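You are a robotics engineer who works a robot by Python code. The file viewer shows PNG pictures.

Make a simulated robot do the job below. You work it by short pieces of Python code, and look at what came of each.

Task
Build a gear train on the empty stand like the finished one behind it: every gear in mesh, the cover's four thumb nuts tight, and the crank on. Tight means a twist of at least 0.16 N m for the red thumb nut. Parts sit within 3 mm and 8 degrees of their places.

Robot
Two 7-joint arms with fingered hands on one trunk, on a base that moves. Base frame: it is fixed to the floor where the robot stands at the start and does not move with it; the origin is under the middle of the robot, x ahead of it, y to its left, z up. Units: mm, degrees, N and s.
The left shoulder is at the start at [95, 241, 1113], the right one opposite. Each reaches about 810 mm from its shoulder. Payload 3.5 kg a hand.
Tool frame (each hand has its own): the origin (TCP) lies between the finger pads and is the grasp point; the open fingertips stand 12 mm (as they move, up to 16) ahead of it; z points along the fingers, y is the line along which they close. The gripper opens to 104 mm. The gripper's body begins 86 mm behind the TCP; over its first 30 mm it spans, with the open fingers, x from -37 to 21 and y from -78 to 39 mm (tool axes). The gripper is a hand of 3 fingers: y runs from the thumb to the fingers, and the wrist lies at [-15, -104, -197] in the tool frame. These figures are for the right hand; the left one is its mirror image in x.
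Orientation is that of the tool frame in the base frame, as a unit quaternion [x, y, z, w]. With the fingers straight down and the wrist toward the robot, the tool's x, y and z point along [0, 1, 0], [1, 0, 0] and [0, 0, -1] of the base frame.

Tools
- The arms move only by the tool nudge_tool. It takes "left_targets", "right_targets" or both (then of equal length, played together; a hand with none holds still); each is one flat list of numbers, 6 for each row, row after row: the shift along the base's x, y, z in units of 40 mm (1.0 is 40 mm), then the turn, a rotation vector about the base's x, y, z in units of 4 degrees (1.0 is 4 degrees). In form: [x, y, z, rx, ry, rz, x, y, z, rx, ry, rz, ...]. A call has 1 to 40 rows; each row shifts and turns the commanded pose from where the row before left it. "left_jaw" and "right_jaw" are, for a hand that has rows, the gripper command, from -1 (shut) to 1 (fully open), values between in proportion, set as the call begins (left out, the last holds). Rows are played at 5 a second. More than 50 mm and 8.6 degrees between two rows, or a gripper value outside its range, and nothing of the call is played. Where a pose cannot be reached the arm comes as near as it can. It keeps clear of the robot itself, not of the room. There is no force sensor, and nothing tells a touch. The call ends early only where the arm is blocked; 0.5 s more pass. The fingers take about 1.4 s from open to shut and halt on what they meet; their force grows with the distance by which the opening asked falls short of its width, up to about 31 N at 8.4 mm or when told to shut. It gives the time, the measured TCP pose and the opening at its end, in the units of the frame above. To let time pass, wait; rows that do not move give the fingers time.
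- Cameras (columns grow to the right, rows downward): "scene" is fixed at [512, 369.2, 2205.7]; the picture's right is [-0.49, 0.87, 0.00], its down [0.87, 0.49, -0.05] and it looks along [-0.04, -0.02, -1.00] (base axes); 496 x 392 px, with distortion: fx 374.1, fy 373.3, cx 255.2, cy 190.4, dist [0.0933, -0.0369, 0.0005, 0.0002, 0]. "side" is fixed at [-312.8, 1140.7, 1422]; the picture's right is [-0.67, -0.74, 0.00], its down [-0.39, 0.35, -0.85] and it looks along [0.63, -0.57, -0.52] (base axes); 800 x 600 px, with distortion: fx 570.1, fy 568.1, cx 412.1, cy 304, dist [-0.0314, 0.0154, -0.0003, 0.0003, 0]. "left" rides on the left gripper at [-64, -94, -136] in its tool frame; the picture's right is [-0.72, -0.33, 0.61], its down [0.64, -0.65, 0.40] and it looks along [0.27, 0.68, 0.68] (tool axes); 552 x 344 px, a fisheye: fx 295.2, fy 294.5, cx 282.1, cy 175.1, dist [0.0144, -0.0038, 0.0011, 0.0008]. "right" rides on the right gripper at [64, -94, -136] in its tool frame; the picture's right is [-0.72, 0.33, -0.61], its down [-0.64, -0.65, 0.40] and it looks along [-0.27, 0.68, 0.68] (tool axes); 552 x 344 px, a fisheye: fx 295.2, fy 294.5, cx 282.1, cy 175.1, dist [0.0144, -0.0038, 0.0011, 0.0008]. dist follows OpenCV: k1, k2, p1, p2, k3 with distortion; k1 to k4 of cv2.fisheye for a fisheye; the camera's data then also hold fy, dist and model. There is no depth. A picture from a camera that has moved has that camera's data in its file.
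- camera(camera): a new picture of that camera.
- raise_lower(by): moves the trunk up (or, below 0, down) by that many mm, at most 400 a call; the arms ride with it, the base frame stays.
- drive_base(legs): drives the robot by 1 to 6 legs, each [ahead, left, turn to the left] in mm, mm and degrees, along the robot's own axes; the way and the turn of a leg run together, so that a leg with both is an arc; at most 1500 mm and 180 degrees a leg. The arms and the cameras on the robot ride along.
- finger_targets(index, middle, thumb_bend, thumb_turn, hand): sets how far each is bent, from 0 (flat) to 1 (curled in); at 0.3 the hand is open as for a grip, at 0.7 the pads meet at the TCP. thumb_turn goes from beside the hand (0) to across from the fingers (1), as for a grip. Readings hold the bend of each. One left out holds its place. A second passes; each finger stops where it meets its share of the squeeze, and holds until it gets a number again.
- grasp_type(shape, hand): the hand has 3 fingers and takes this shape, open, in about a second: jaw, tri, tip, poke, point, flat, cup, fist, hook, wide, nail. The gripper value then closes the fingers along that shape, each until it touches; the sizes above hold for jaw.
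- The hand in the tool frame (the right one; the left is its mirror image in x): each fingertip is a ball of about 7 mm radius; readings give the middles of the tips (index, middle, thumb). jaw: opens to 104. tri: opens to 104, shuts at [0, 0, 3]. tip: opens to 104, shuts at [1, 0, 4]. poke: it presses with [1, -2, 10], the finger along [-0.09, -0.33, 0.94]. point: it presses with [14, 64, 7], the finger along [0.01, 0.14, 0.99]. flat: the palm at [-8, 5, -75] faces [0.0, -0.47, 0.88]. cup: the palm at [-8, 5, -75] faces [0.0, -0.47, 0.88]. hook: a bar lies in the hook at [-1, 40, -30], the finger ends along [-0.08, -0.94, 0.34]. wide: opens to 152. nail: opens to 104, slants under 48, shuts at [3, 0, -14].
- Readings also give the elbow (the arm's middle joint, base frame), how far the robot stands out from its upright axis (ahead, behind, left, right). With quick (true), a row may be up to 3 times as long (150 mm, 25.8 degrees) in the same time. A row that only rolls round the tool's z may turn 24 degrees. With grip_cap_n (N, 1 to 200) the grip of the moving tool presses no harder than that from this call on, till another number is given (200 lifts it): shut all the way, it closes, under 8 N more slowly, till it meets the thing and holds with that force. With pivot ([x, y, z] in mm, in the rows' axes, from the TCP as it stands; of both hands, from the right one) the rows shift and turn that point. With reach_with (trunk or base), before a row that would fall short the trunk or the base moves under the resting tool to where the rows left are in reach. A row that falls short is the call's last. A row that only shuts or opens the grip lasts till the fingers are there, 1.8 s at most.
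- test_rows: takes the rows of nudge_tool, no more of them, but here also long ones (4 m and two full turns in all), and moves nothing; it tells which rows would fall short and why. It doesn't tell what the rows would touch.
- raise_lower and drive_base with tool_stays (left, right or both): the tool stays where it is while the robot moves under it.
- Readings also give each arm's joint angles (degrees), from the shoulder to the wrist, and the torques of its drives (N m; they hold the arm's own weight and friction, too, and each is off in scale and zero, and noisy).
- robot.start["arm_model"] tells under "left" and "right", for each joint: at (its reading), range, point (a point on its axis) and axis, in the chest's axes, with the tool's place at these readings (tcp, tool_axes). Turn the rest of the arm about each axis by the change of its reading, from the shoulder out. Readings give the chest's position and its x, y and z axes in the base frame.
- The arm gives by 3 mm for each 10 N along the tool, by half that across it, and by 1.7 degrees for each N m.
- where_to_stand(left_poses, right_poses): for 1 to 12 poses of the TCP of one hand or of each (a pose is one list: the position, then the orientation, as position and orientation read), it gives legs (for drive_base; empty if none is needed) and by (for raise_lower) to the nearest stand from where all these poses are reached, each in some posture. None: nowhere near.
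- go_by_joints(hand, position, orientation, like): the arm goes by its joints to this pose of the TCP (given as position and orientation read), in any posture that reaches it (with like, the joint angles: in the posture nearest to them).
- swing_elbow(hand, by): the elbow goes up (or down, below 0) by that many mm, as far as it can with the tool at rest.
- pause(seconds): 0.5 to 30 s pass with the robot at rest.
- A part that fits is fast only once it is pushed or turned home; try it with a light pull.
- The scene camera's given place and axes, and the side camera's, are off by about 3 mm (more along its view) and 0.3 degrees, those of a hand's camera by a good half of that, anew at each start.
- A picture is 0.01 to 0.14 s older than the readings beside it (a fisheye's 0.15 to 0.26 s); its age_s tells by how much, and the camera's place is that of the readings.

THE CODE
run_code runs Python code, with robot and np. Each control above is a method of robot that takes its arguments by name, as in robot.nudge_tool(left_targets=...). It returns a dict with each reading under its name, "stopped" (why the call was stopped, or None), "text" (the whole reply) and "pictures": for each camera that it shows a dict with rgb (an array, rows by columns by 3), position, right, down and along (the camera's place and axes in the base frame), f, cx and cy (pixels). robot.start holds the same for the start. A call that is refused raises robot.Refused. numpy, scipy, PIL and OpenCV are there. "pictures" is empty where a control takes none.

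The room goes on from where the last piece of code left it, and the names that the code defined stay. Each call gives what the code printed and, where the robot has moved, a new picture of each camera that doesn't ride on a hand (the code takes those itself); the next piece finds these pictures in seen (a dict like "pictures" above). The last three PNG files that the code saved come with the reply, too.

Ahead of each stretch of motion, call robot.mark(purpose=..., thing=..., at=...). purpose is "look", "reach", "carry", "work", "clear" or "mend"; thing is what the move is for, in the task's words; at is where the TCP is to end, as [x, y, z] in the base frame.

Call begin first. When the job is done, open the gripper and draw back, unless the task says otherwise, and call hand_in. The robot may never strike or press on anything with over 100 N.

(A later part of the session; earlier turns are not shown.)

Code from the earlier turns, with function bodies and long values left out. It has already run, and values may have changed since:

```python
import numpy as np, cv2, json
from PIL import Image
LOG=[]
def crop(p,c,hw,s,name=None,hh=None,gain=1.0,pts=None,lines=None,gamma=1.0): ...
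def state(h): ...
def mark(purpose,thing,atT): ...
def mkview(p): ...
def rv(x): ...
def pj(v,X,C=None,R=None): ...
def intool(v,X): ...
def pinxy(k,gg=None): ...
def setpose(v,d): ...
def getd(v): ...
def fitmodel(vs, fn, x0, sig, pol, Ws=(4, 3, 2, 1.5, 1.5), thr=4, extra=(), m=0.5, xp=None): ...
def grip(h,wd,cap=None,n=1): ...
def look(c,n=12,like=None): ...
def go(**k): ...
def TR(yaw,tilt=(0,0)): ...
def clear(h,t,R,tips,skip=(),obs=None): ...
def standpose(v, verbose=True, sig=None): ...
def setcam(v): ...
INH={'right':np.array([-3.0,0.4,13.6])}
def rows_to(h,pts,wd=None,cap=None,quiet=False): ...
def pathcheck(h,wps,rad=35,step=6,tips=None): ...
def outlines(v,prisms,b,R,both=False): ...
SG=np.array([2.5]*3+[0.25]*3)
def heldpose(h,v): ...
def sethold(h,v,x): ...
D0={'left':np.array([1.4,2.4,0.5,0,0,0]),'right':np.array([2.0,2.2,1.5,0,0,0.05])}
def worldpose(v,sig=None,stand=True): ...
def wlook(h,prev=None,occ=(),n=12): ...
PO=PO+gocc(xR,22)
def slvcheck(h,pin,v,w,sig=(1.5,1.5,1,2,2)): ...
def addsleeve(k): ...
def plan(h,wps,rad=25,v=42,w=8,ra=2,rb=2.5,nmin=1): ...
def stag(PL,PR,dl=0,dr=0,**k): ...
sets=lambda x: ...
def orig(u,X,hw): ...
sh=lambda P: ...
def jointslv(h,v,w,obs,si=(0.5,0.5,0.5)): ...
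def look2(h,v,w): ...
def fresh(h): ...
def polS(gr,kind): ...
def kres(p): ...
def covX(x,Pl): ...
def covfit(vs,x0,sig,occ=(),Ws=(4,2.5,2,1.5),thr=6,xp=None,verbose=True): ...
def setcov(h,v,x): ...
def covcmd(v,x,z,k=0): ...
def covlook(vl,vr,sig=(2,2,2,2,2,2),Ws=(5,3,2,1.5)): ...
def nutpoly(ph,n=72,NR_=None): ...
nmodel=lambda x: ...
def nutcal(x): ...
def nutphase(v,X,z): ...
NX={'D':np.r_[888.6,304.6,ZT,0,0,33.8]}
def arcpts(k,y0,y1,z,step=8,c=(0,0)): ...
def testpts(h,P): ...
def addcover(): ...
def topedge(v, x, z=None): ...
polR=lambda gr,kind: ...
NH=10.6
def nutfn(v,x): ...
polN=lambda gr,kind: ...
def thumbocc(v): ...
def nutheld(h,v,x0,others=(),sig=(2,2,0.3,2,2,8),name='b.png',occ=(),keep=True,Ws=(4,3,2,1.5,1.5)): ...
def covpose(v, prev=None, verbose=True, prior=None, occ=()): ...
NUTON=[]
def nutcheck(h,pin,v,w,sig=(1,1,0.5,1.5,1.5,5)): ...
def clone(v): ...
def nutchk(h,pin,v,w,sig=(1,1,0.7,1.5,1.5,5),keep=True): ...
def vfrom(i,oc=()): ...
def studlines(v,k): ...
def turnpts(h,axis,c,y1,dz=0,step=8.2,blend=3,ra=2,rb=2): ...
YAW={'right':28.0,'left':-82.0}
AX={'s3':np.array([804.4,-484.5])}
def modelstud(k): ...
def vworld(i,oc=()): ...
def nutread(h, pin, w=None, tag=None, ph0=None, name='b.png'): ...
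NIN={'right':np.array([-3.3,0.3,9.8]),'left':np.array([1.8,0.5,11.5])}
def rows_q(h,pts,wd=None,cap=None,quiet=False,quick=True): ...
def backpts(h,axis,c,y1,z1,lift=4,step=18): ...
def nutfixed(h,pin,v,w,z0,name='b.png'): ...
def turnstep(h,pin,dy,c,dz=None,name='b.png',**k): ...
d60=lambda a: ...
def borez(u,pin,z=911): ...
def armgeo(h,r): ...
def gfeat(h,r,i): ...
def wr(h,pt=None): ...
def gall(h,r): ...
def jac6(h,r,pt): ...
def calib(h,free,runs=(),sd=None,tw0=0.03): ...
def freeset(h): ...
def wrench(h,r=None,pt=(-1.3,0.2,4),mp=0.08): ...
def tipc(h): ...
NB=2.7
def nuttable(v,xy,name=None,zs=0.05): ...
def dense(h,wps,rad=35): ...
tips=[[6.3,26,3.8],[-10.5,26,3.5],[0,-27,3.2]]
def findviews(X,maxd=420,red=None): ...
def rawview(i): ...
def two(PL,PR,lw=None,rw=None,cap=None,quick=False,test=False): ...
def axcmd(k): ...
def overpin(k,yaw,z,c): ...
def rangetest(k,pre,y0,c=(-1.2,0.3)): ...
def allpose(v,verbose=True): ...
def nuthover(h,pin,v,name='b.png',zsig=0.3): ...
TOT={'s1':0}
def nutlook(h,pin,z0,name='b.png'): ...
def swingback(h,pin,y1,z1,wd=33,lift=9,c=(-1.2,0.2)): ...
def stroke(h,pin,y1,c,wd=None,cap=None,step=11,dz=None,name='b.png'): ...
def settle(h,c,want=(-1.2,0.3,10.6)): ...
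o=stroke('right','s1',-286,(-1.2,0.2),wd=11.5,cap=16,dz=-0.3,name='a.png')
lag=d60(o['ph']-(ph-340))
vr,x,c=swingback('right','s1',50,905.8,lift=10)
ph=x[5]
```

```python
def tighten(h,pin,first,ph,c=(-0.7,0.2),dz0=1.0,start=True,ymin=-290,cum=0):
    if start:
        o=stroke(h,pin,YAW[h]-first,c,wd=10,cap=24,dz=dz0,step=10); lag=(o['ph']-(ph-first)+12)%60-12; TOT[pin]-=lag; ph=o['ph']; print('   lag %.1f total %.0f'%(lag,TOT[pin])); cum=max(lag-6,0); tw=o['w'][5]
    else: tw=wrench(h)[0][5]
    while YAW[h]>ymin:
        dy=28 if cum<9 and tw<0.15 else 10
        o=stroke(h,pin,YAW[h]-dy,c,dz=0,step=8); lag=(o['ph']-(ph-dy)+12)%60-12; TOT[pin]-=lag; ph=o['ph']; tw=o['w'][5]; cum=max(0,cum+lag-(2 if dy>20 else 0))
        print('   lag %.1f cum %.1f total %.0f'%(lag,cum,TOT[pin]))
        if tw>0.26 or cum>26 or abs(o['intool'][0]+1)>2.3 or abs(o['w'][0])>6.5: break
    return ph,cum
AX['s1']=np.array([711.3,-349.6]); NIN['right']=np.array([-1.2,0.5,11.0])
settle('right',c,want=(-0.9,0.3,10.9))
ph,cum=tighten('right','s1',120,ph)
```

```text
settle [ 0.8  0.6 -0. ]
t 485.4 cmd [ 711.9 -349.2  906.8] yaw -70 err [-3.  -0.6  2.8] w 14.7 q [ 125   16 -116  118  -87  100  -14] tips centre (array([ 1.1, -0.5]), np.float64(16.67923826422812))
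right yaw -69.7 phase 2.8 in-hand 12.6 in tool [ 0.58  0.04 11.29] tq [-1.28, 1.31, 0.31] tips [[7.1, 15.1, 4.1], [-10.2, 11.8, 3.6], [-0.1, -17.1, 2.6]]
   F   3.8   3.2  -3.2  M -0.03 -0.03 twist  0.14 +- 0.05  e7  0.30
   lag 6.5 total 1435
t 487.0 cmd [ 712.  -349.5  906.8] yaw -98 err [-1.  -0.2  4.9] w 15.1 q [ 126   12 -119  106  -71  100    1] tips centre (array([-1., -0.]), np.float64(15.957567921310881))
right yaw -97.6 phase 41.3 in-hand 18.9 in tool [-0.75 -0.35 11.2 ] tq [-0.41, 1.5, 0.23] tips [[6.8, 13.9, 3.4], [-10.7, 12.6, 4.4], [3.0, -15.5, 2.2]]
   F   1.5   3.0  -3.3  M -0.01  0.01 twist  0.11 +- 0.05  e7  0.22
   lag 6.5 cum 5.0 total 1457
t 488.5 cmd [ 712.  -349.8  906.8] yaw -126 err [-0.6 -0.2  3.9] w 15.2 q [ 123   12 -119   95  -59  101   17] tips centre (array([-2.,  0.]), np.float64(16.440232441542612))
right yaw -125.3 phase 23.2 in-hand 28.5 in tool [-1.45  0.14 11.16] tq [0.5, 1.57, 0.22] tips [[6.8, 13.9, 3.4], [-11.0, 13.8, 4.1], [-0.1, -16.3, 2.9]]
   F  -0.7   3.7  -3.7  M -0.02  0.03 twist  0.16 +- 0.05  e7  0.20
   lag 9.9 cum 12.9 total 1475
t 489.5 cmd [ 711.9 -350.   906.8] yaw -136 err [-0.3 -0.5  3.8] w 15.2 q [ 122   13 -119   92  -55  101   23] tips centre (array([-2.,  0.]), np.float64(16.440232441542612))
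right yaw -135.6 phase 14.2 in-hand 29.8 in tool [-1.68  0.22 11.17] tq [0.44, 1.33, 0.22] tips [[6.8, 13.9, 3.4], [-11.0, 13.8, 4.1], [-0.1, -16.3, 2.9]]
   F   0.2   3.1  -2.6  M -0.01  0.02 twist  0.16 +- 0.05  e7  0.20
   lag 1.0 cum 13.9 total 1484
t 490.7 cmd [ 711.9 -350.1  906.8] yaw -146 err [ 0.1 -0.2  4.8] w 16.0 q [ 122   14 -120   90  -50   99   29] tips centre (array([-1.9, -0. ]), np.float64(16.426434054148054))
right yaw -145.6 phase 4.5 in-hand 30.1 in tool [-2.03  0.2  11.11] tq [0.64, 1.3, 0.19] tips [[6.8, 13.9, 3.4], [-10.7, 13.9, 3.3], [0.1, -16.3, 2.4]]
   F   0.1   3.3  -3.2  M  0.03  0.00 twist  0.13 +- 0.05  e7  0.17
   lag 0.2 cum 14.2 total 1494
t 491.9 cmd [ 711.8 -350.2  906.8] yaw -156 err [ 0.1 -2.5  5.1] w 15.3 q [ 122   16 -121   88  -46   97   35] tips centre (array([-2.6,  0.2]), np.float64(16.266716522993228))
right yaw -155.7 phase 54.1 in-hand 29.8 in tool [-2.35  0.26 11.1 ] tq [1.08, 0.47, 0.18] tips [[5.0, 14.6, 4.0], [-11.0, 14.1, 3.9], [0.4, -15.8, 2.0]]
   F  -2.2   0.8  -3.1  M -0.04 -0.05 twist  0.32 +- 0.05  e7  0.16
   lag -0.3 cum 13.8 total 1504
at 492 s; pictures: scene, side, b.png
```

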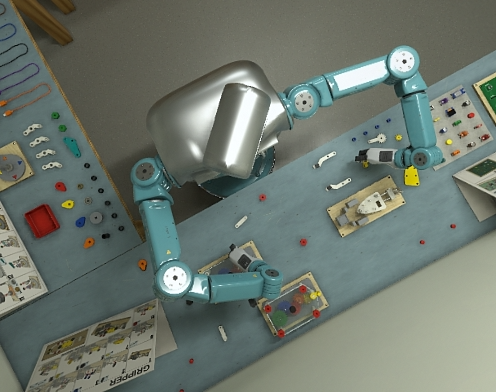

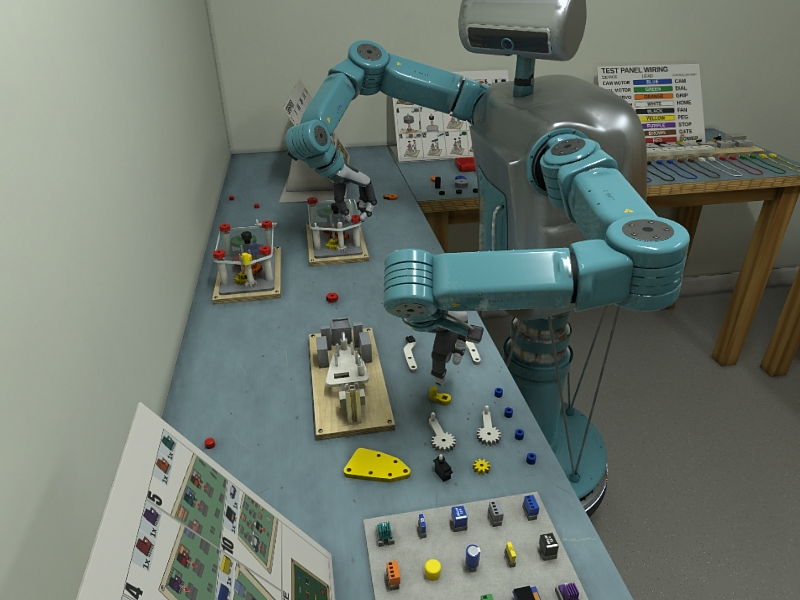

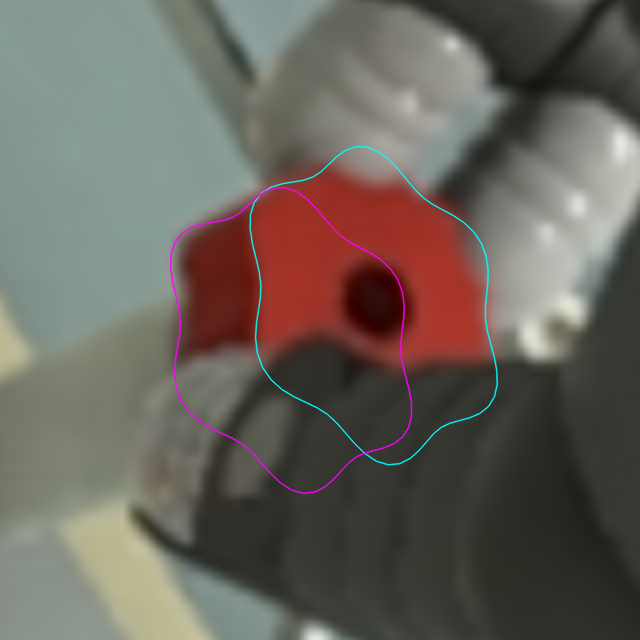

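```python
def windup(h,pin,ph,dy=12,c=(-0.7,0.2),n=5,ymin=-290,stall=16):
    cum=0
    for i in range(n):
        if YAW[h]-dy<ymin: print('out of range'); break
        o=stroke(h,pin,YAW[h]-dy,c,dz=0,step=8); lag=(o['ph']-(ph-dy)+20)%60-20; TOT[pin]-=lag; ph=o['ph']; cum=max(0,cum+lag)
        print('   lag %.1f cum %.1f total %.0f'%(lag,cum,TOT[pin]))
        if cum>stall or abs(o['intool'][0]+1)>2.4 or abs(o['w'][0])>6.5: break
    return ph,cum
ph,cum=windup('right','s1',ph,c=(-0.4,0.2))
```

```text
t 493.1 cmd [ 711.6 -349.9  906.8] yaw -168 err [-0.  -3.1  5.1] w 15.2 q [ 122   18 -121   87  -42   95   43] tips centre (array([-2.6,  0.2]), np.float64(16.266716522993228))
right yaw -167.6 phase 44.2 in-hand 31.8 in tool [-2.49  0.07 11.07] tq [1.37, 0.32, 0.15] tips [[5.0, 14.6, 4.0], [-11.0, 14.1, 3.9], [0.4, -15.8, 2.0]]
   F  -3.1   1.6  -2.8  M -0.05 -0.02 twist  0.29 +- 0.05  e7  0.13
   lag 2.1 cum 2.1 total 1514
t 494.2 cmd [ 711.5 -350.   906.8] yaw -180 err [-0.2 -2.6  4.3] w 15.2 q [ 122   22 -122   88  -39   91   51] tips centre (array([-4.1,  0.1]), np.float64(17.15987086965284))
right yaw -179.4 phase 34.8 in-hand 34.2 in tool [-2.61  0.26 11.08] tq [1.57, -0.14, 0.12] tips [[5.0, 14.6, 4.0], [-11.6, 15.5, 4.1], [0.0, -16.6, 2.6]]
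   F  -4.7   2.1  -2.9  M  0.04  0.03 twist  0.26 +- 0.05  e7  0.10
   lag 2.5 cum 4.6 total 1523
t 495.4 cmd [ 711.4 -350.   906.8] yaw -192 err [-2.4 -5.7  4.1] w 14.9 q [ 123   25 -124   89  -35   86   58] tips centre (array([-8.3, -1.9]), np.float64(17.66611441517498))
right yaw 168.3 phase 13.5 in-hand 25.2 in tool [-1.14  0.09 11.01] tq [1.6, -2.22, -0.34] tips [[4.6, 10.2, 2.6], [-11.4, 15.5, 3.5], [7.8, -9.2, 1.1]]
   F -12.2  -3.3  -2.9  M -0.07 -0.02 twist  0.15 +- 0.05  e7 -0.37
   lag -9.3 cum 0.0 total 1545
at 495 s; pictures: scene, side, b.png
```

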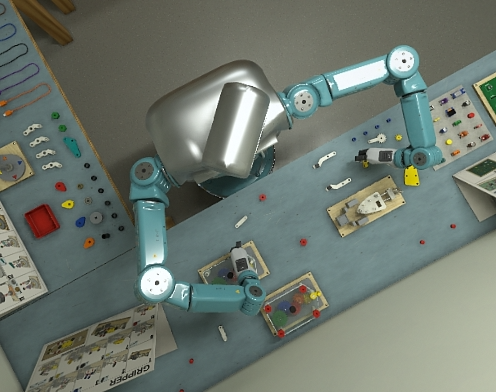

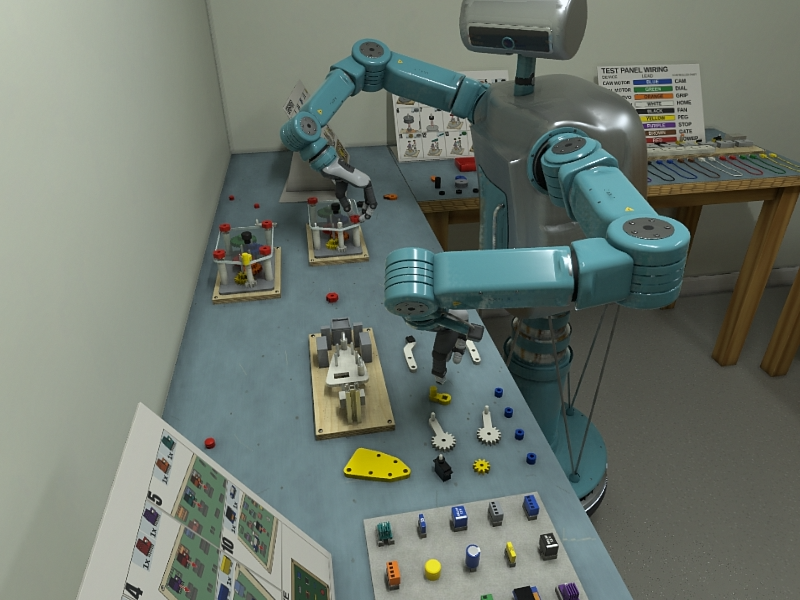

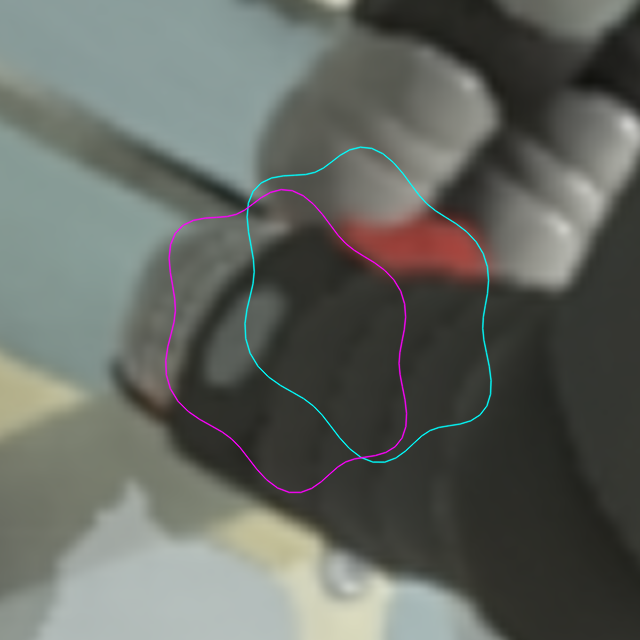

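```python
s=state('right'); s[3]=YAW['right']; mark('clear','red thumb nut',s+[0,0,9,0,0,0])
rows_to('right',[s,s+[0,0,4,0,0,0],s+[0,0,9,0,0,0]],wd=36); wr('right')
vr,x,c=nutlook('right','s1',899.2); Image.fromarray(vr['p']['rgb']).resize((1104,688)).save('a.png')
```

```text
right T [ 711.4 -351.7  920.9] yaw 168.0 tilt [0.3 0.1] w 38.6 elb [ 636.8 -559.5 1208. ] q [ 124   25 -123   89  -35   86   58]
t 497.5 base T [ 279.8 -208.9] 57.7 chest [ 353.8 -212.7 1123.2] stopped None
  right cmd [ 711.4 -350.   915.8  168.     0.     0. ] err [-0.  -1.6  5.1] tips [[6.3, 26.1, 4.6], [-10.9, 25.4, 5.0], [0.3, -26.7, 3.8]]
   F   0.3   1.0  -0.5  M  0.05  0.01 twist  0.04 +- 0.05  e7  0.06
right all fit [ 1.78  3.55 -0.58 -0.17  0.16  0.27] +- [0.15 0.18 0.19] n 122 0 65 tcp [ 713.18 -348.13  920.32]
nut [ 712.42 -347.2   899.87   -0.61   -0.56  -22.43] +- [0.17 0.17 0.27 0.35 0.36 0.7 ] (110, 0.2) [110] | in tool [-0.71  0.85 20.45] top [-0.82  1.02  9.85]
  nut z 899.87 (expected 899.11) phase 37.6 in tool [-0.7  0.8 20.5] axis in cmd frame [ 710.6 -349.1]
at 498 s; pictures: scene, side, b.png, a.png
```

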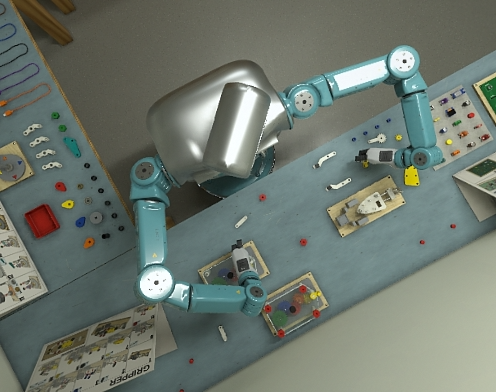

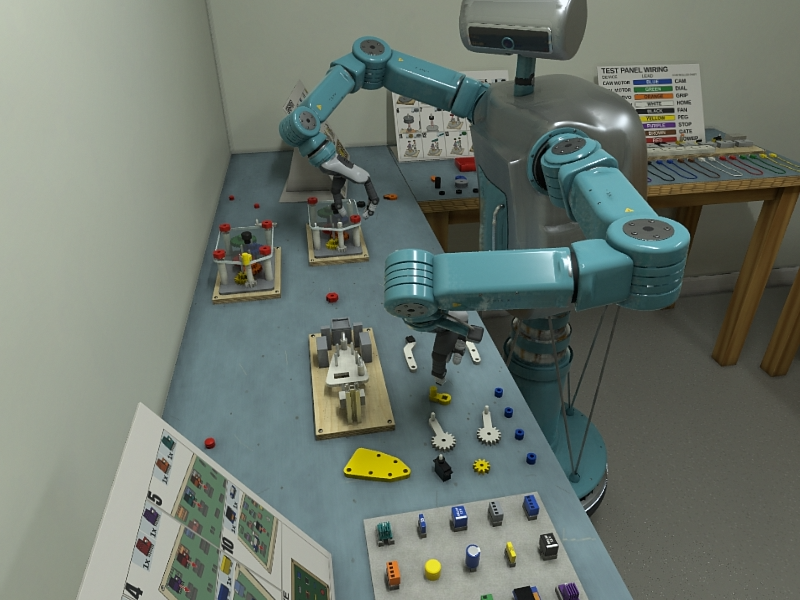

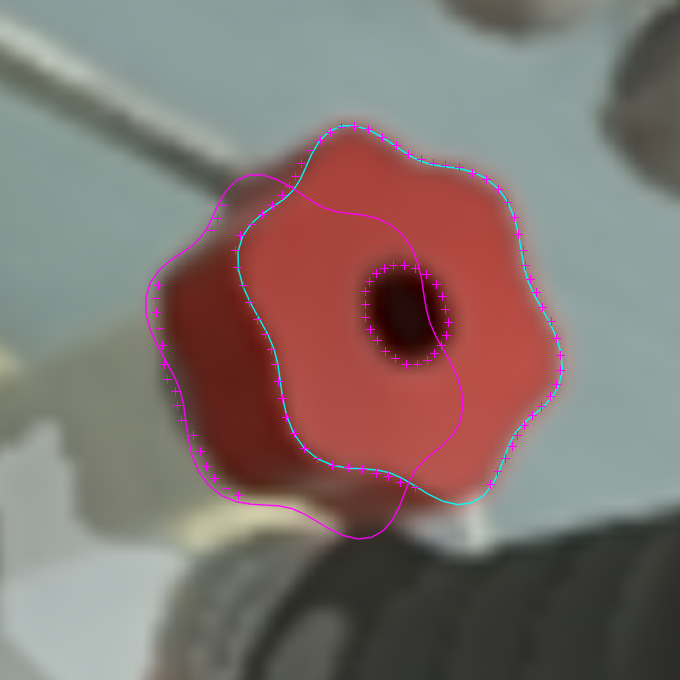

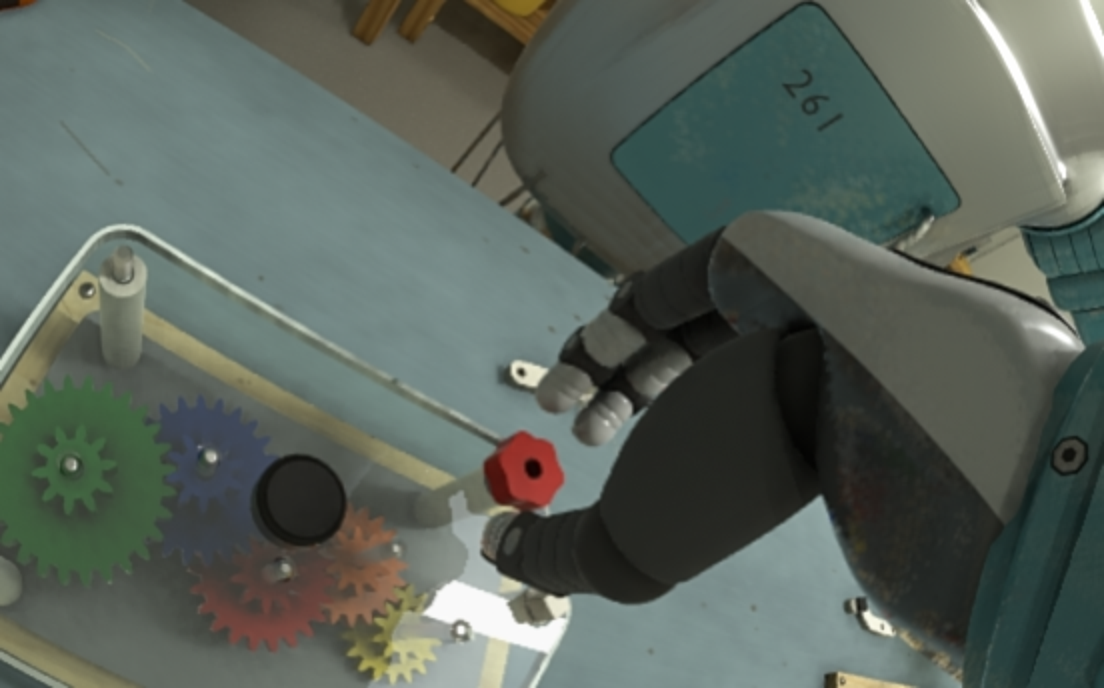

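```python
NUTON.append('s1')
s=state('right'); s[3]=YAW['right']
def hovnut(k,yaw): return np.r_[NX[k][:2]-[2.3,2.0]-(TR(yaw)@[-1,0.3,0])[:2],854,yaw,0,0]
hv=hovnut('B',0)
wps=[(s[0]+3,s[1]+6,948,-175),(752,-240,950,-70),(hv[0]-1,hv[1]-4,895,-6),hv]
P=plan('right',wps,rad=26,v=38,w=14,ra=3,rb=3); print(len(P),testpts('right',P))
print(min((clear('right',p[:3],TR(p[3]),tips)[0],i) for i,p in enumerate(P)), [clear('right',p[:3],TR(p[3]),tips) for p in P[:5]])
mark('reach','red thumb nut',hv)
rows_q('right',P,wd=38); YAW['right']=0.0
vr=wlook('right'); x=nuttable(vr,NX['B'][:2],'a.png')
```

```text
17 every row is in reach
(19.0, 0) [(19.0, 'shaft'), (23.9, 'shaft'), (27.1, 'shaft'), (32.4, 'shaft'), (37.0, 's1')]
right T [ 780.4 -132.7  860.6] yaw 0.1 tilt [-0.3  0. ] w 38.7 elb [ 674.5 -421.1 1119.5] q [ 103   -1 -103   95 -127   83  -78]
t 501.4 base T [ 279.8 -208.9] 57.7 chest [ 353.7 -212.5 1123.4] stopped None
  right cmd [ 779.9 -132.4  854.     0.     0.     0. ] err [ 0.5 -0.3  6.6] tips [[5.4, 24.2, 3.9], [-10.8, 26.1, 3.8], [0.3, -26.7, 3.8]]
right world fit [ 2.38  2.16  2.17 -0.   -0.02  0.04] +- [1.78 0.76 1.08] n 0 23 0 tcp [ 782.77 -130.58  862.77]
hole [ 785.8 -131.4  833. ] fit [ 785.7 -131.3  822.4   -0.    -0.     1.7] (104, 0.2) in tool [-0.6  3.  40.4]
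a.png origin (206, 200) scale 11
at 501 s; pictures: scene, side, a.png
```

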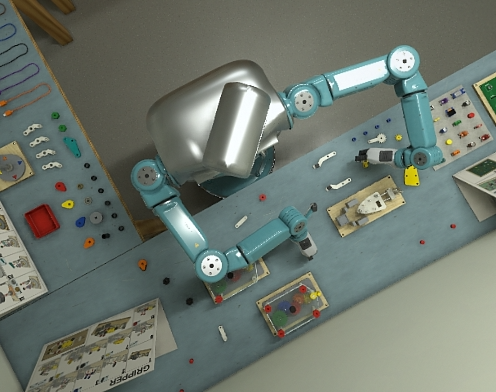

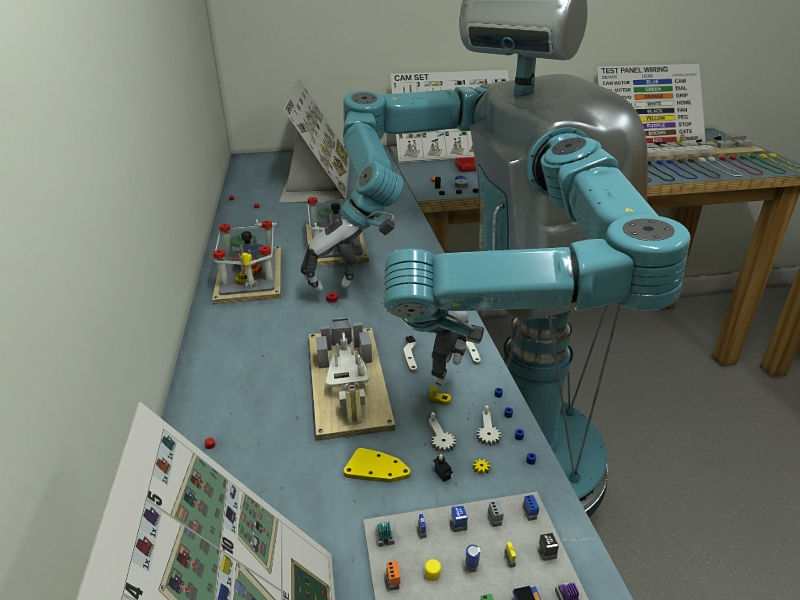

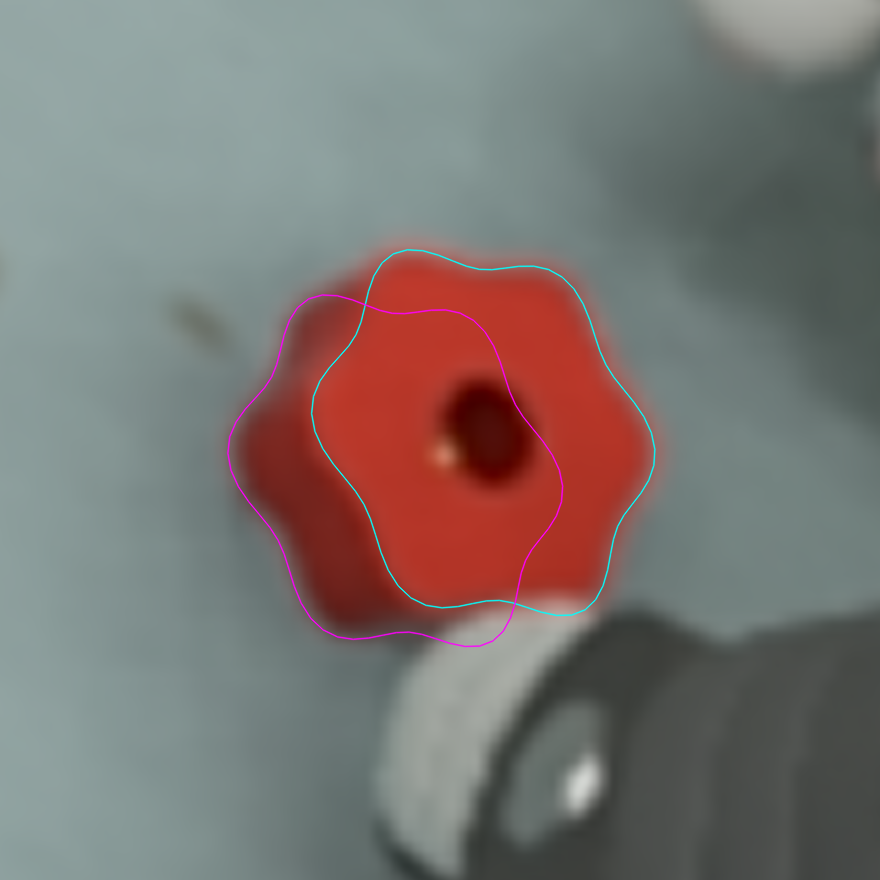

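```python
s=state('right'); tg=s+np.r_[1.6,0.3,-28.6,0,0,0]
rows_to('right',plan('right',[tg],v=12,ra=1.5,rb=2))
vr=wlook('right'); x=nuttable(vr,x[:2],'a.png'); wr('right')
x2,sd_,ms,q=fitmodel([vr],nutfn,x[:6].copy(),(5,5,5,0.1,0.1,10),polN,extra=thumbocc(vr),m=-2.5,Ws=(2,1.5,1.5),thr=6); print('free depth',intool(vr,x2[:3]))
```

```text
right T [ 781.5 -133.2  832. ] yaw 0.0 tilt [-0.1 -0. ] w 39.1 elb [ 673.8 -417.  1104.1] q [ 100   -2 -105   93 -130   81  -77]
t 502.5 base T [ 279.8 -208.9] 57.7 chest [ 353.5 -212.8 1123.5] stopped None
  right cmd [ 781.5 -132.1  825.4    0.     0.     0. ] err [ 0.  -1.1  6.6] tips [[5.4, 24.2, 3.9], [-10.8, 26.1, 3.8], [0.3, -26.7, 3.8]]
right world fit [ 2.57  2.77  2.5  -0.   -0.02  0.06] +- [1.84 0.85 1.05] n 0 15 0 tcp [ 784.08 -130.44  834.5 ]
hole [ 784.8 -131.5  833. ] fit [ 785.  -131.5  822.4   -0.     0.     2. ] (117, 0.17) in tool [-1.   0.9 12.1]
a.png origin (230, 193) scale 11
   F   1.1   0.4   4.0  M -0.03 -0.00 twist  0.05 +- 0.06  e7  0.06
free depth [-1.8  2.  13.7]
at 502 s; pictures: scene, side, a.png
```

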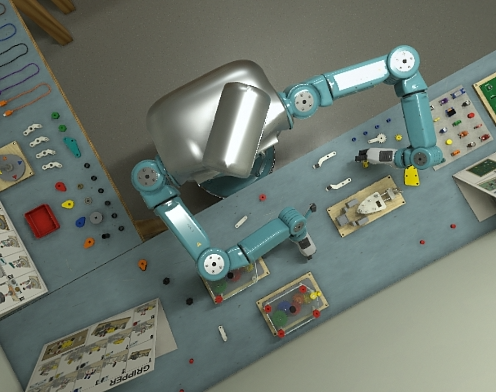

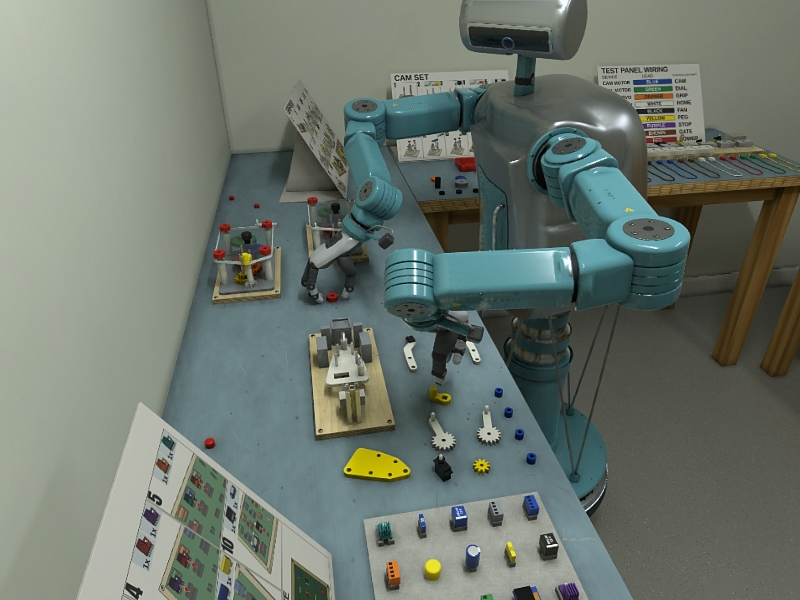

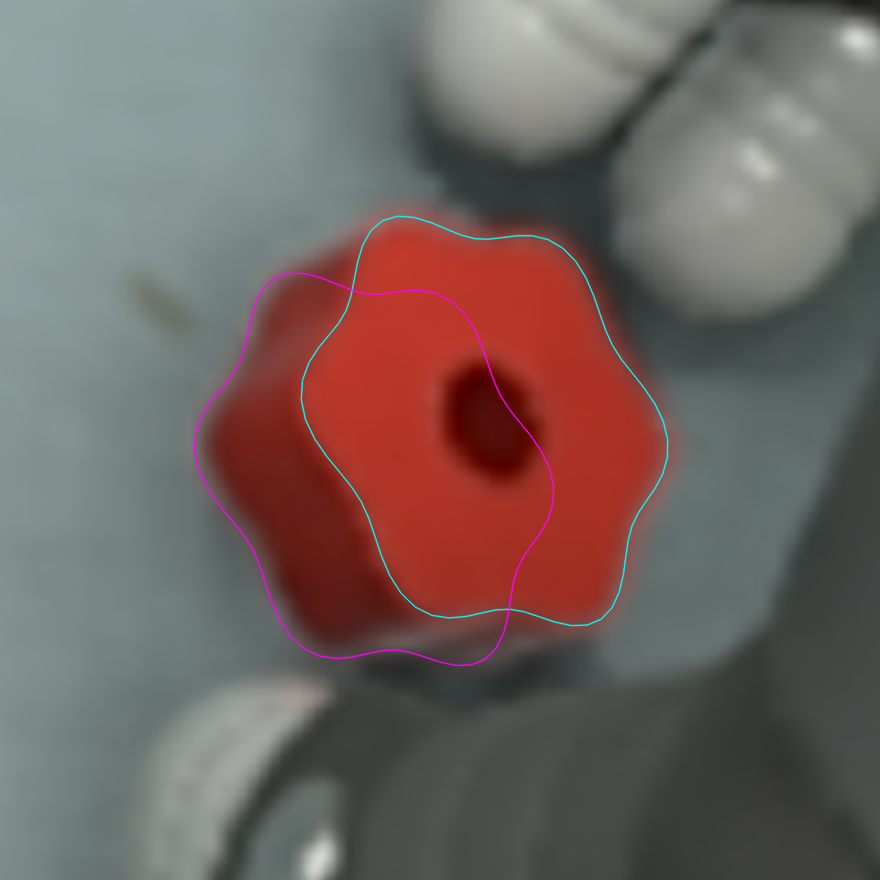

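```python
rh=[p['r'] for p in LOG if abs(p['r']['time']-501.4)<0.2][-1]; print(wrench('right',rh)[0],wrench('right',rh)[2],wrench('right')[2])
pD=[p for p in LOG if p['cam']=='right' and abs(p['r']['time']-419.0)<0.2][-1]; u=mkview(pD); setcam(u); u['occ']=list(PO); setpose(u,D0['right']); worldpose(u); xd=nuttable(u,NX['D'][:2])
x2,sd_,ms,q=fitmodel([u],nutfn,xd[:6].copy(),(5,5,5,0.1,0.1,10),polN,extra=thumbocc(u),m=-2.5,Ws=(2,1.5,1.5),thr=6); print('D free depth',intool(u,x2[:3]))
```

```text
[-0.5 -0.2 -0.2  0.  -0.   0. ] [ 0.3 -0.3 -0.1 -0.1  0.1  0.1  0. ] [-1.2 -0.7 -1.   0.1  0.2 -0.2  0.1]
right world fit [ 1.98  2.65 -0.55  0.05 -0.01 -0.06] +- [1.04 0.35 0.47] n 5 83 0 tcp [ 763.17 -190.49  833.05]
hole [ 764.5 -191.6  833. ] fit [ 764.6 -191.7  822.3    0.     0.    15. ] (117, 0.23) in tool [-1.4  1.2 10.7]
D free depth [-2.5  2.8 13. ]
at 502 s; pictures: none, as the robot has not moved
```

```python
grip('right',0,cap=8); wr('right')
vr=wlook('right',vr); x=nuttable(vr,x[:2],'a.png'); sethold('right',vr,x); INH['right']=INH['right']+np.array([64,-94,-148])/148*0.9; print(INH['right'],tipc('right'))
s=state('right')
for y0 in (40,50,60,70):
    print(rangetest('s2',[np.r_[s[:2],900,0,0,0],np.r_[795,-260,935,y0/2,0,0]],y0))
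```

```text
right T [ 780.7 -132.2  831.4] yaw 0.0 tilt [-0.1  0.2] w 28.3 elb [ 673.8 -417.  1104.1] q [ 100   -2 -105   93 -130   81  -77]
t 503.2 base T [ 279.8 -208.9] 57.7 chest [ 353.3 -212.7 1123.4] stopped None
tips [[6.2, 20.1, 4.0], [-10.6, 17.9, 3.8], [-0.7, -23.3, 2.8]] bend [0.6, 0.62, 0.58, 1.0]
   F  -0.2   1.5   2.3  M  0.08  0.00 twist -0.07 +- 0.06  e7 -0.07
right world fit [ 2.39  2.79  2.05 -0.   -0.01  0.06] +- [1.83 0.84 1.  ] n 0 12 0 tcp [ 783.12 -129.37  833.45]
hole [ 783.9 -131.1  833. ] fit [ 784.  -131.1  822.4   -0.     0.     0.7] (109, 0.12) in tool [-1.7  0.9 11.1]
a.png origin (232, 193) scale 11
[-1.4  0.4 10.2] (array([ 0.4, -1.2]), np.float64(22.095644251075154))
(40, np.int64(-305))
(50, np.int64(-305))
(60, 'right hand would fall short: row 3 (row 3: joint 7 at its end (1 is at the shoulder); short by 15.0 mm and 5.0 degrees; another posture of the arm reaches the last pose; with reach_with the robot looks for a place from which the r')
(70, 'right hand would fall short: row 3, 4 (row 3: joint 7 at its end (1 is at the shoulder); short by 33.0 mm and 13.0 degrees; another posture of the arm reaches the last pose; with reach_with the robot looks for a place from which t')
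at 503 s; pictures: scene, side, a.png
```

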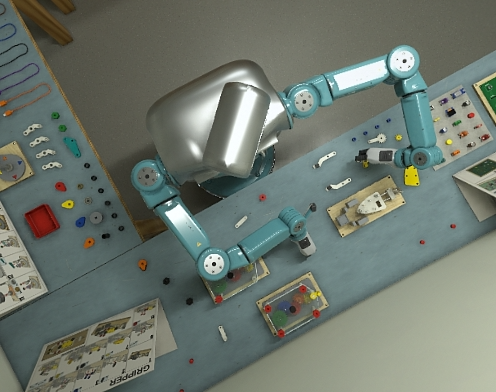

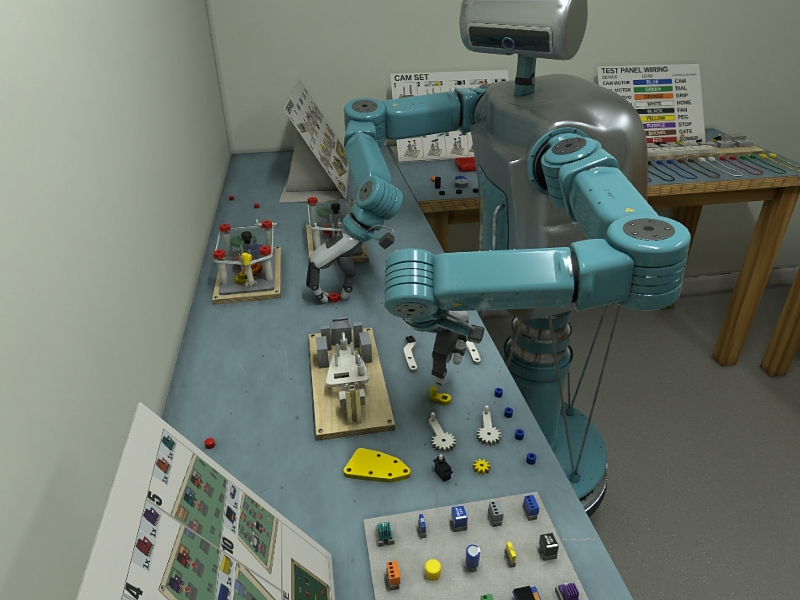

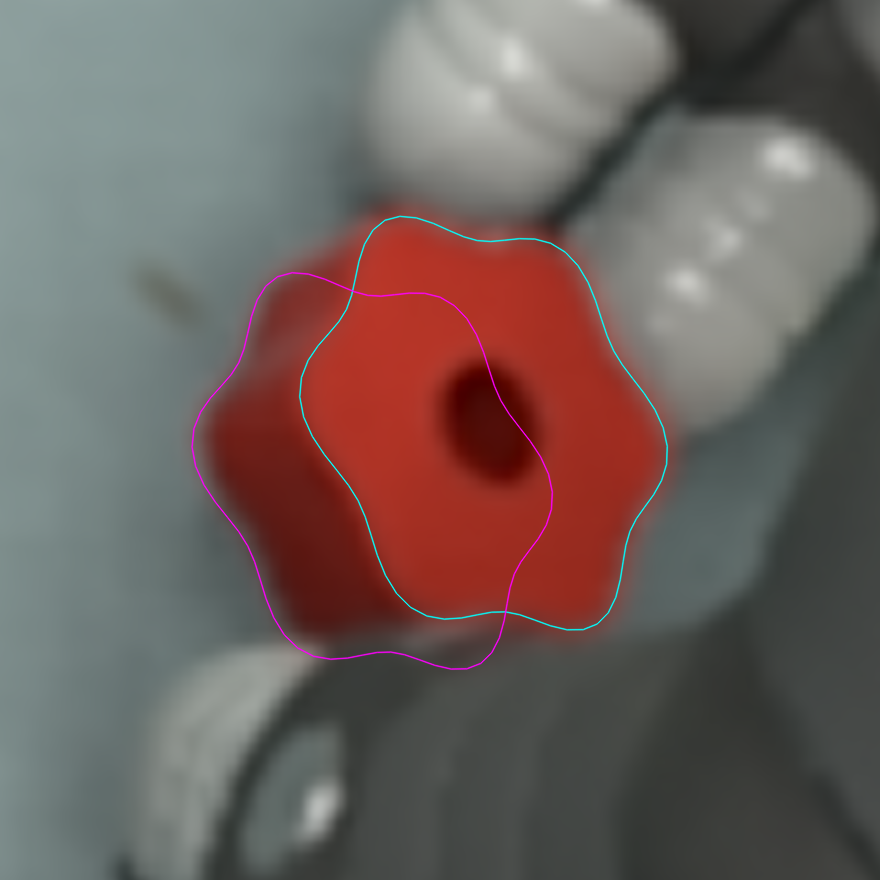

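```python
s=state('right'); rows_to('right',[s+[0,0,1.4,0,0,0],s+[0,0,2,0,0,0],s+[0,0,2,0,0,0],s+[0,0,2,0,0,0]],wd=0,cap=8); wr('right')
vr=wlook('right',vr); x=nuttable(vr,x[:2],'a.png'); print(tipc('right'))
x2,sd_,ms,q=fitmodel([vr],nutfn,x[:6].copy(),(5,5,5,0.1,0.1,10),polN,extra=thumbocc(vr),m=-2.5,Ws=(2,1.5,1.5),thr=6); print('free depth',intool(vr,x2[:3]))
```

```text
right T [ 781.5 -133.1  833.2] yaw -0.0 tilt [-0.2  0.2] w 13.9 elb [ 671.8 -417.9 1103. ] q [ 100   -2 -105   93 -130   81  -77]
t 504.5 base T [ 279.8 -208.9] 57.7 chest [ 353.6 -212.6 1123.4] stopped None
  right cmd [ 781.5 -132.1  827.4    0.     0.     0. ] err [-0.  -1.   5.8] tips [[5.8, 14.5, 3.6], [-11.3, 10.9, 5.1], [0.3, -18.9, 3.4]]
   F  -0.2  -0.1  -0.7  M  0.01  0.00 twist  0.01 +- 0.06  e7  0.01
right world fit [ 2.48  3.08  2.06 -0.   -0.02  0.07] +- [1.84 0.86 1.07] n 0 15 0 tcp [ 783.94 -130.04  835.26]
hole [ 783.9 -130.8  833. ] fit [ 783.9 -130.7  822.4    0.     0.    -8.3] (89, 0.23) in tool [-0.6 -0.  12.9]
a.png origin (228, 194) scale 11
(array([ 0.3, -1.7]), np.float64(17.154295433048134))
free depth [-1.5  1.4 14.9]
at 505 s; pictures: scene, side, a.png
```

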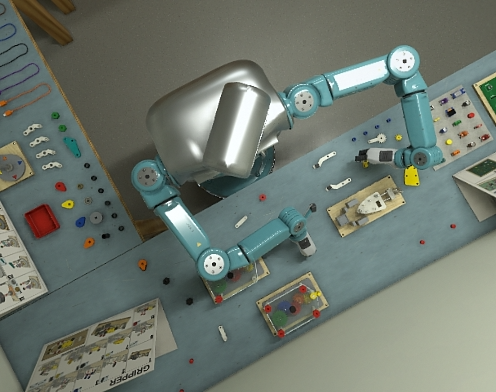

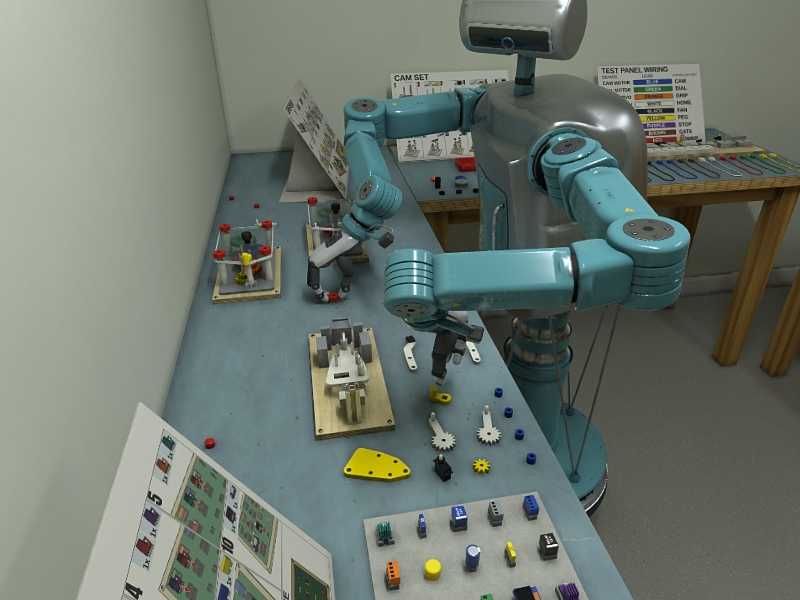

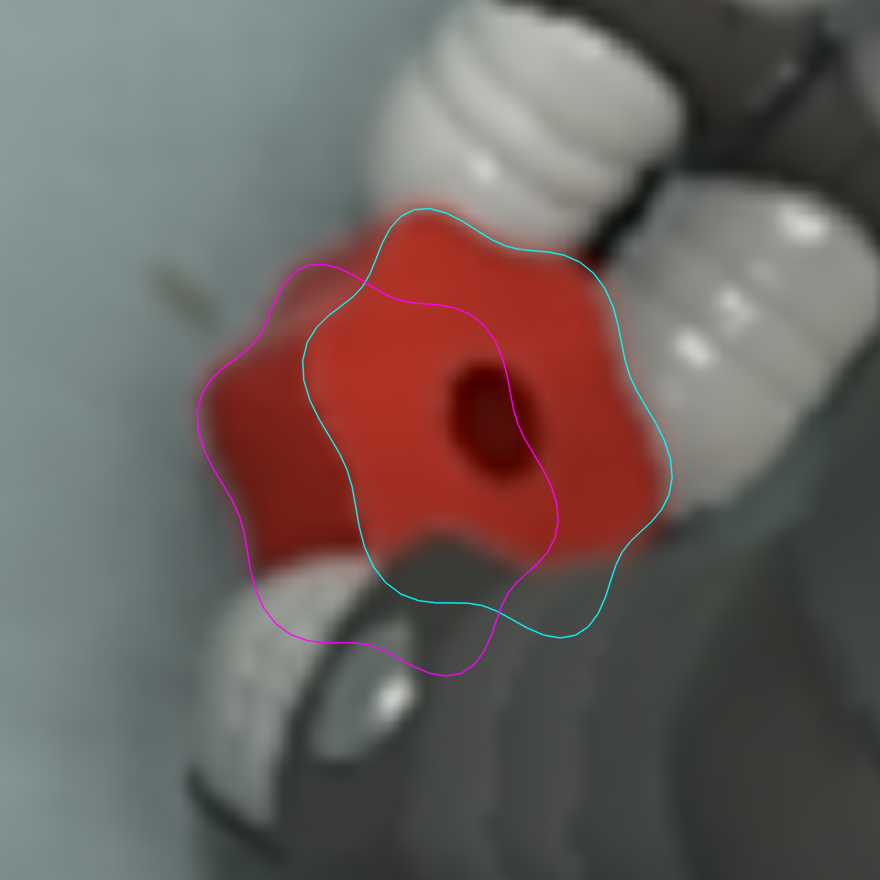

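```python
for z0,t0 in ((822.4,(0,0)),(823.4,(0,8)),(823.4,(5,8))):
    x0=x[:6].copy(); x0[2]=z0; x0[3:5]=t0
    x2=nutheld('right',vr,x0,sig=(3,3,0.7,12,12,10),keep=False,name='a.png')
```

```text
nut [ 783.63 -130.59  822.08    1.15    2.95   -9.02] +- [0.4  0.26 0.5  0.69 0.65 0.76] (82, 0.12) [82] | in tool [-0.51 -0.27 13.18] top [-0.75  0.24  2.6 ]
nut [ 783.1  -130.2   822.74    1.66    3.2    -9.33] +- [0.4  0.26 0.5  0.61 0.62 0.71] (89, 0.12) [89] | in tool [-0.12 -0.8  12.53] top [-0.46 -0.24  1.95]
nut [ 783.11 -130.2   822.73    1.68    3.17   -9.39] +- [0.4  0.26 0.5  0.61 0.62 0.71] (89, 0.12) [89] | in tool [-0.12 -0.79 12.54] top [-0.46 -0.23  1.96]
at 505 s; pictures: a.png
```

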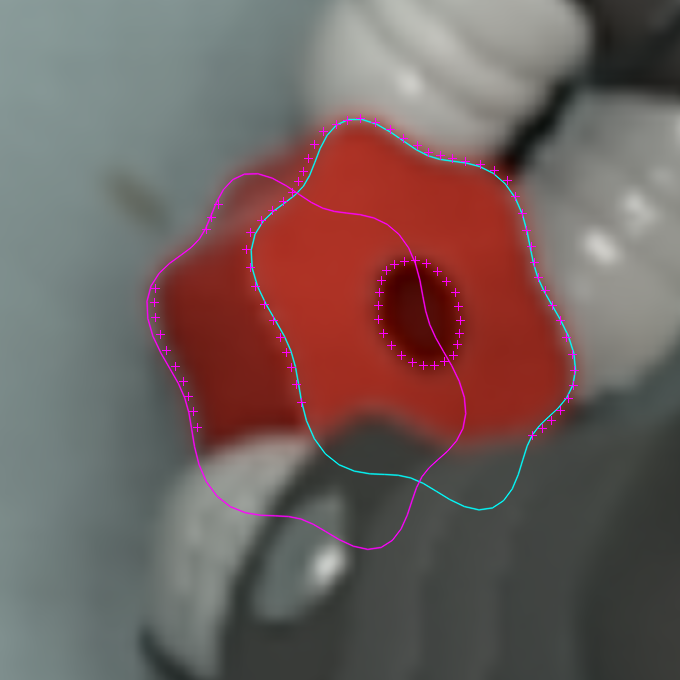

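```python
pB=[p for p in LOG if p['cam']=='right' and abs(p['r']['time']-502.5)<0.2][-1]; u=mkview(pB); setcam(u); u['occ']=list(PO); setpose(u,getd(vr)); xb=nuttable(u,[785,-131.5])
xb2=nutheld('right',u,xb,sig=(3,3,0.7,12,12,10),keep=False,name='b.png')
pD2=[p for p in LOG if p['cam']=='right' and abs(p['r']['time']-420.5)<0.2][-1]; u=mkview(pD2); setcam(u); u['occ']=list(PO); setpose(u,D0['right']); worldpose(u); xd=nuttable(u,[761.6,-192.7])
xd2=nutheld('right',u,xd,sig=(3,3,0.7,12,12,10),keep=False,name=None)
```

```text
hole [ 784.4 -131.   833. ] fit [ 784.6 -131.   822.4    0.     0.     2.1] (117, 0.18) in tool [-0.8  0.6 11.7]
nut [ 785.85 -131.81  820.75   -0.32   -0.79    2.19] +- [0.36 0.24 0.43 0.56 0.54 0.61] (118, 0.17) [118] | in tool [-1.65  1.84 13.32] top [-1.62  1.71  2.72]
right world fit [ 2.35  2.67 -0.42  0.05 -0.01 -0.07] +- [0.99 0.34 0.48] n 5 84 0 tcp [ 763.41 -190.45  833.18]
hole [ 761.6 -192.6  833. ] fit [ 761.6 -192.8  822.4    0.     0.    14.8] (81, 0.2) in tool [-1.9 -2.2 10.8]
nut [ 762.05 -193.08  821.59   -0.55    1.29   14.5 ] +- [0.49 0.22 0.55 0.69 0.65 0.76] (81, 0.12) [81] | in tool [-2.26 -1.87 11.6 ] top [-2.23 -1.63  1.  ]
at 505 s; pictures: b.png
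```

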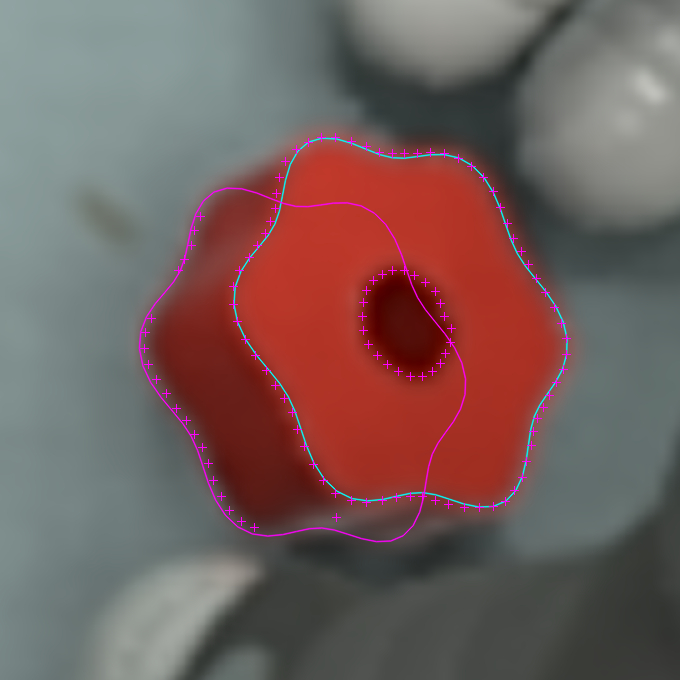

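```python
sethold('right',vr,x2); print(INH['right'])
s=state('right'); hv=overpin('s2',44,920.5,(-0.2,-0.7)); tl=rv([0,0,44])@np.array([-1.5,-2.5,0]); hv[4:6]=tl[:2]
wps=[(s[0],s[1],900,2),(795,-270,938,30,tl[0]*0.7,tl[1]*0.7),(hv[0],hv[1]+4,935,42,tl[0],tl[1]),hv]
pathcheck('right',wps,rad=30,step=5)
mark('carry','red thumb nut',hv)
go(R=wps,rad=30,v=34,ra=2.5,rb=3); YAW['right']=44.0
def nuthover(h,pin,v,name='b.png',zsig=0.3,ts=2):
    oc=[(np.r_[pinxy(pin),899],np.r_[pinxy(pin),925],15)]+[(np.r_[pinxy(k),900],np.r_[pinxy(k),910],14.5) for k in NUTON]
    u=look(h,16); u['occ']=list(PO)+oc; setpose(u,getd(v) if v is not None else D0[h]); standpose(u,sig=SG,verbose=False); b1=u['t'].copy(); allpose(u); print('  stand only: tcp',b1)
    x=heldpose(h,u); x[5]=nutphase(u,x[:3],x[2]+NH)
    x=nutheld(h,u,x,sig=(2,2,zsig,ts,ts,8),keep=False,name=None); b=x[:3]; pr_,b,R=nmodel(x)
    print('pin-part',np.round(pinxy(pin)-(b-NB*R[:,2])[:2],2),'to landing %.1f'%(x[2]-903.4),'tips centre',tipc(h)); wr(h)
    if name: crop(u['p'],pj(u,np.r_[pinxy(pin),903])[0],45,11,name,lines=outlines(u,pr_,b,R,True)+studlines(u,pin),gamma=0.8)
    return u,x
vr,x=nuthover('right','s2',None,ts=6)
Image.fromarray(vr['p']['rgb']).resize((1104,688)).save('a.png')
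```

```text
[-0.1 -0.8 12.5]
right [ 782. -132.  827.    0.    0.    0.] q [ 100   -2 -106   93 -130   81  -76] e 0.1 elbow [ 673. -417. 1101.] (158.0, 'shaft')
right [ 785. -171.  911.   10.    0.   -1.] q [ 109   10  -99  105 -124   79  -89] e 0.0 elbow [ 673. -480. 1151.] (137.5, 'shaft')
right [ 795. -270.  936.   30.    0.   -2.] q [ 112   35 -100  117 -119   61 -118] e 0.0 elbow [ 632. -604. 1162.] (49.9, 'shaft')
right [ 803. -347.  922.   44.    1.   -3.] q [ 111   51 -103  116 -106   47 -151] e 0.0 elbow [ 583. -669. 1149.] (12.7, 's2')
worst (12.7, 's2', array([ 803., -347.,  922.,   44.,    1.,   -3.]))
right T [ 803.1 -349.3  926.5] yaw 44.2 tilt [ 0.6 -2.6] w 14.0 elb [ 580.5 -668.6 1144.1] q [ 110   51 -100  116 -105   48 -153]
t 507.0 base T [ 279.8 -208.9] 57.7 chest [ 353.7 -212.6 1123.3] stopped None
  right cmd [ 803.1 -347.6  920.5   44.     0.7   -2.8] err [ 0.  -1.7  6. ] tips [[5.8, 14.5, 3.6], [-10.7, 10.9, 4.3], [0.3, -18.9, 3.4]]
  > right joints allow a turn about the tool's z of: [340.0, -10.0]
right all fit [ 0.6   4.54  2.87  0.   -0.28 -0.5 ] +- [0.15 0.11 0.17] n 176 108 45 tcp [ 803.72 -344.76  929.37]
  stand only: tcp [ 804.5 -344.9  929.5]
nut [ 804.15 -345.32  916.75    0.14   -1.2   -25.9 ] +- [0.28 0.15 0.27 0.86 0.48 0.79] (87, 0.19) [87] | in tool [-0.35 -0.62 12.62] top [-0.51 -0.34  2.02]
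pin-part [-0.1 -0.6] to landing 13.3 tips centre (array([ 0.7, -1.8]), np.float64(17.08925216644185))
   F  -0.2  -0.2  -0.6  M  0.02  0.05 twist -0.03 +- 0.06  e7 -0.01
b.png origin (205, 198) scale 11
at 507 s; pictures: scene, side, b.png, a.png
```

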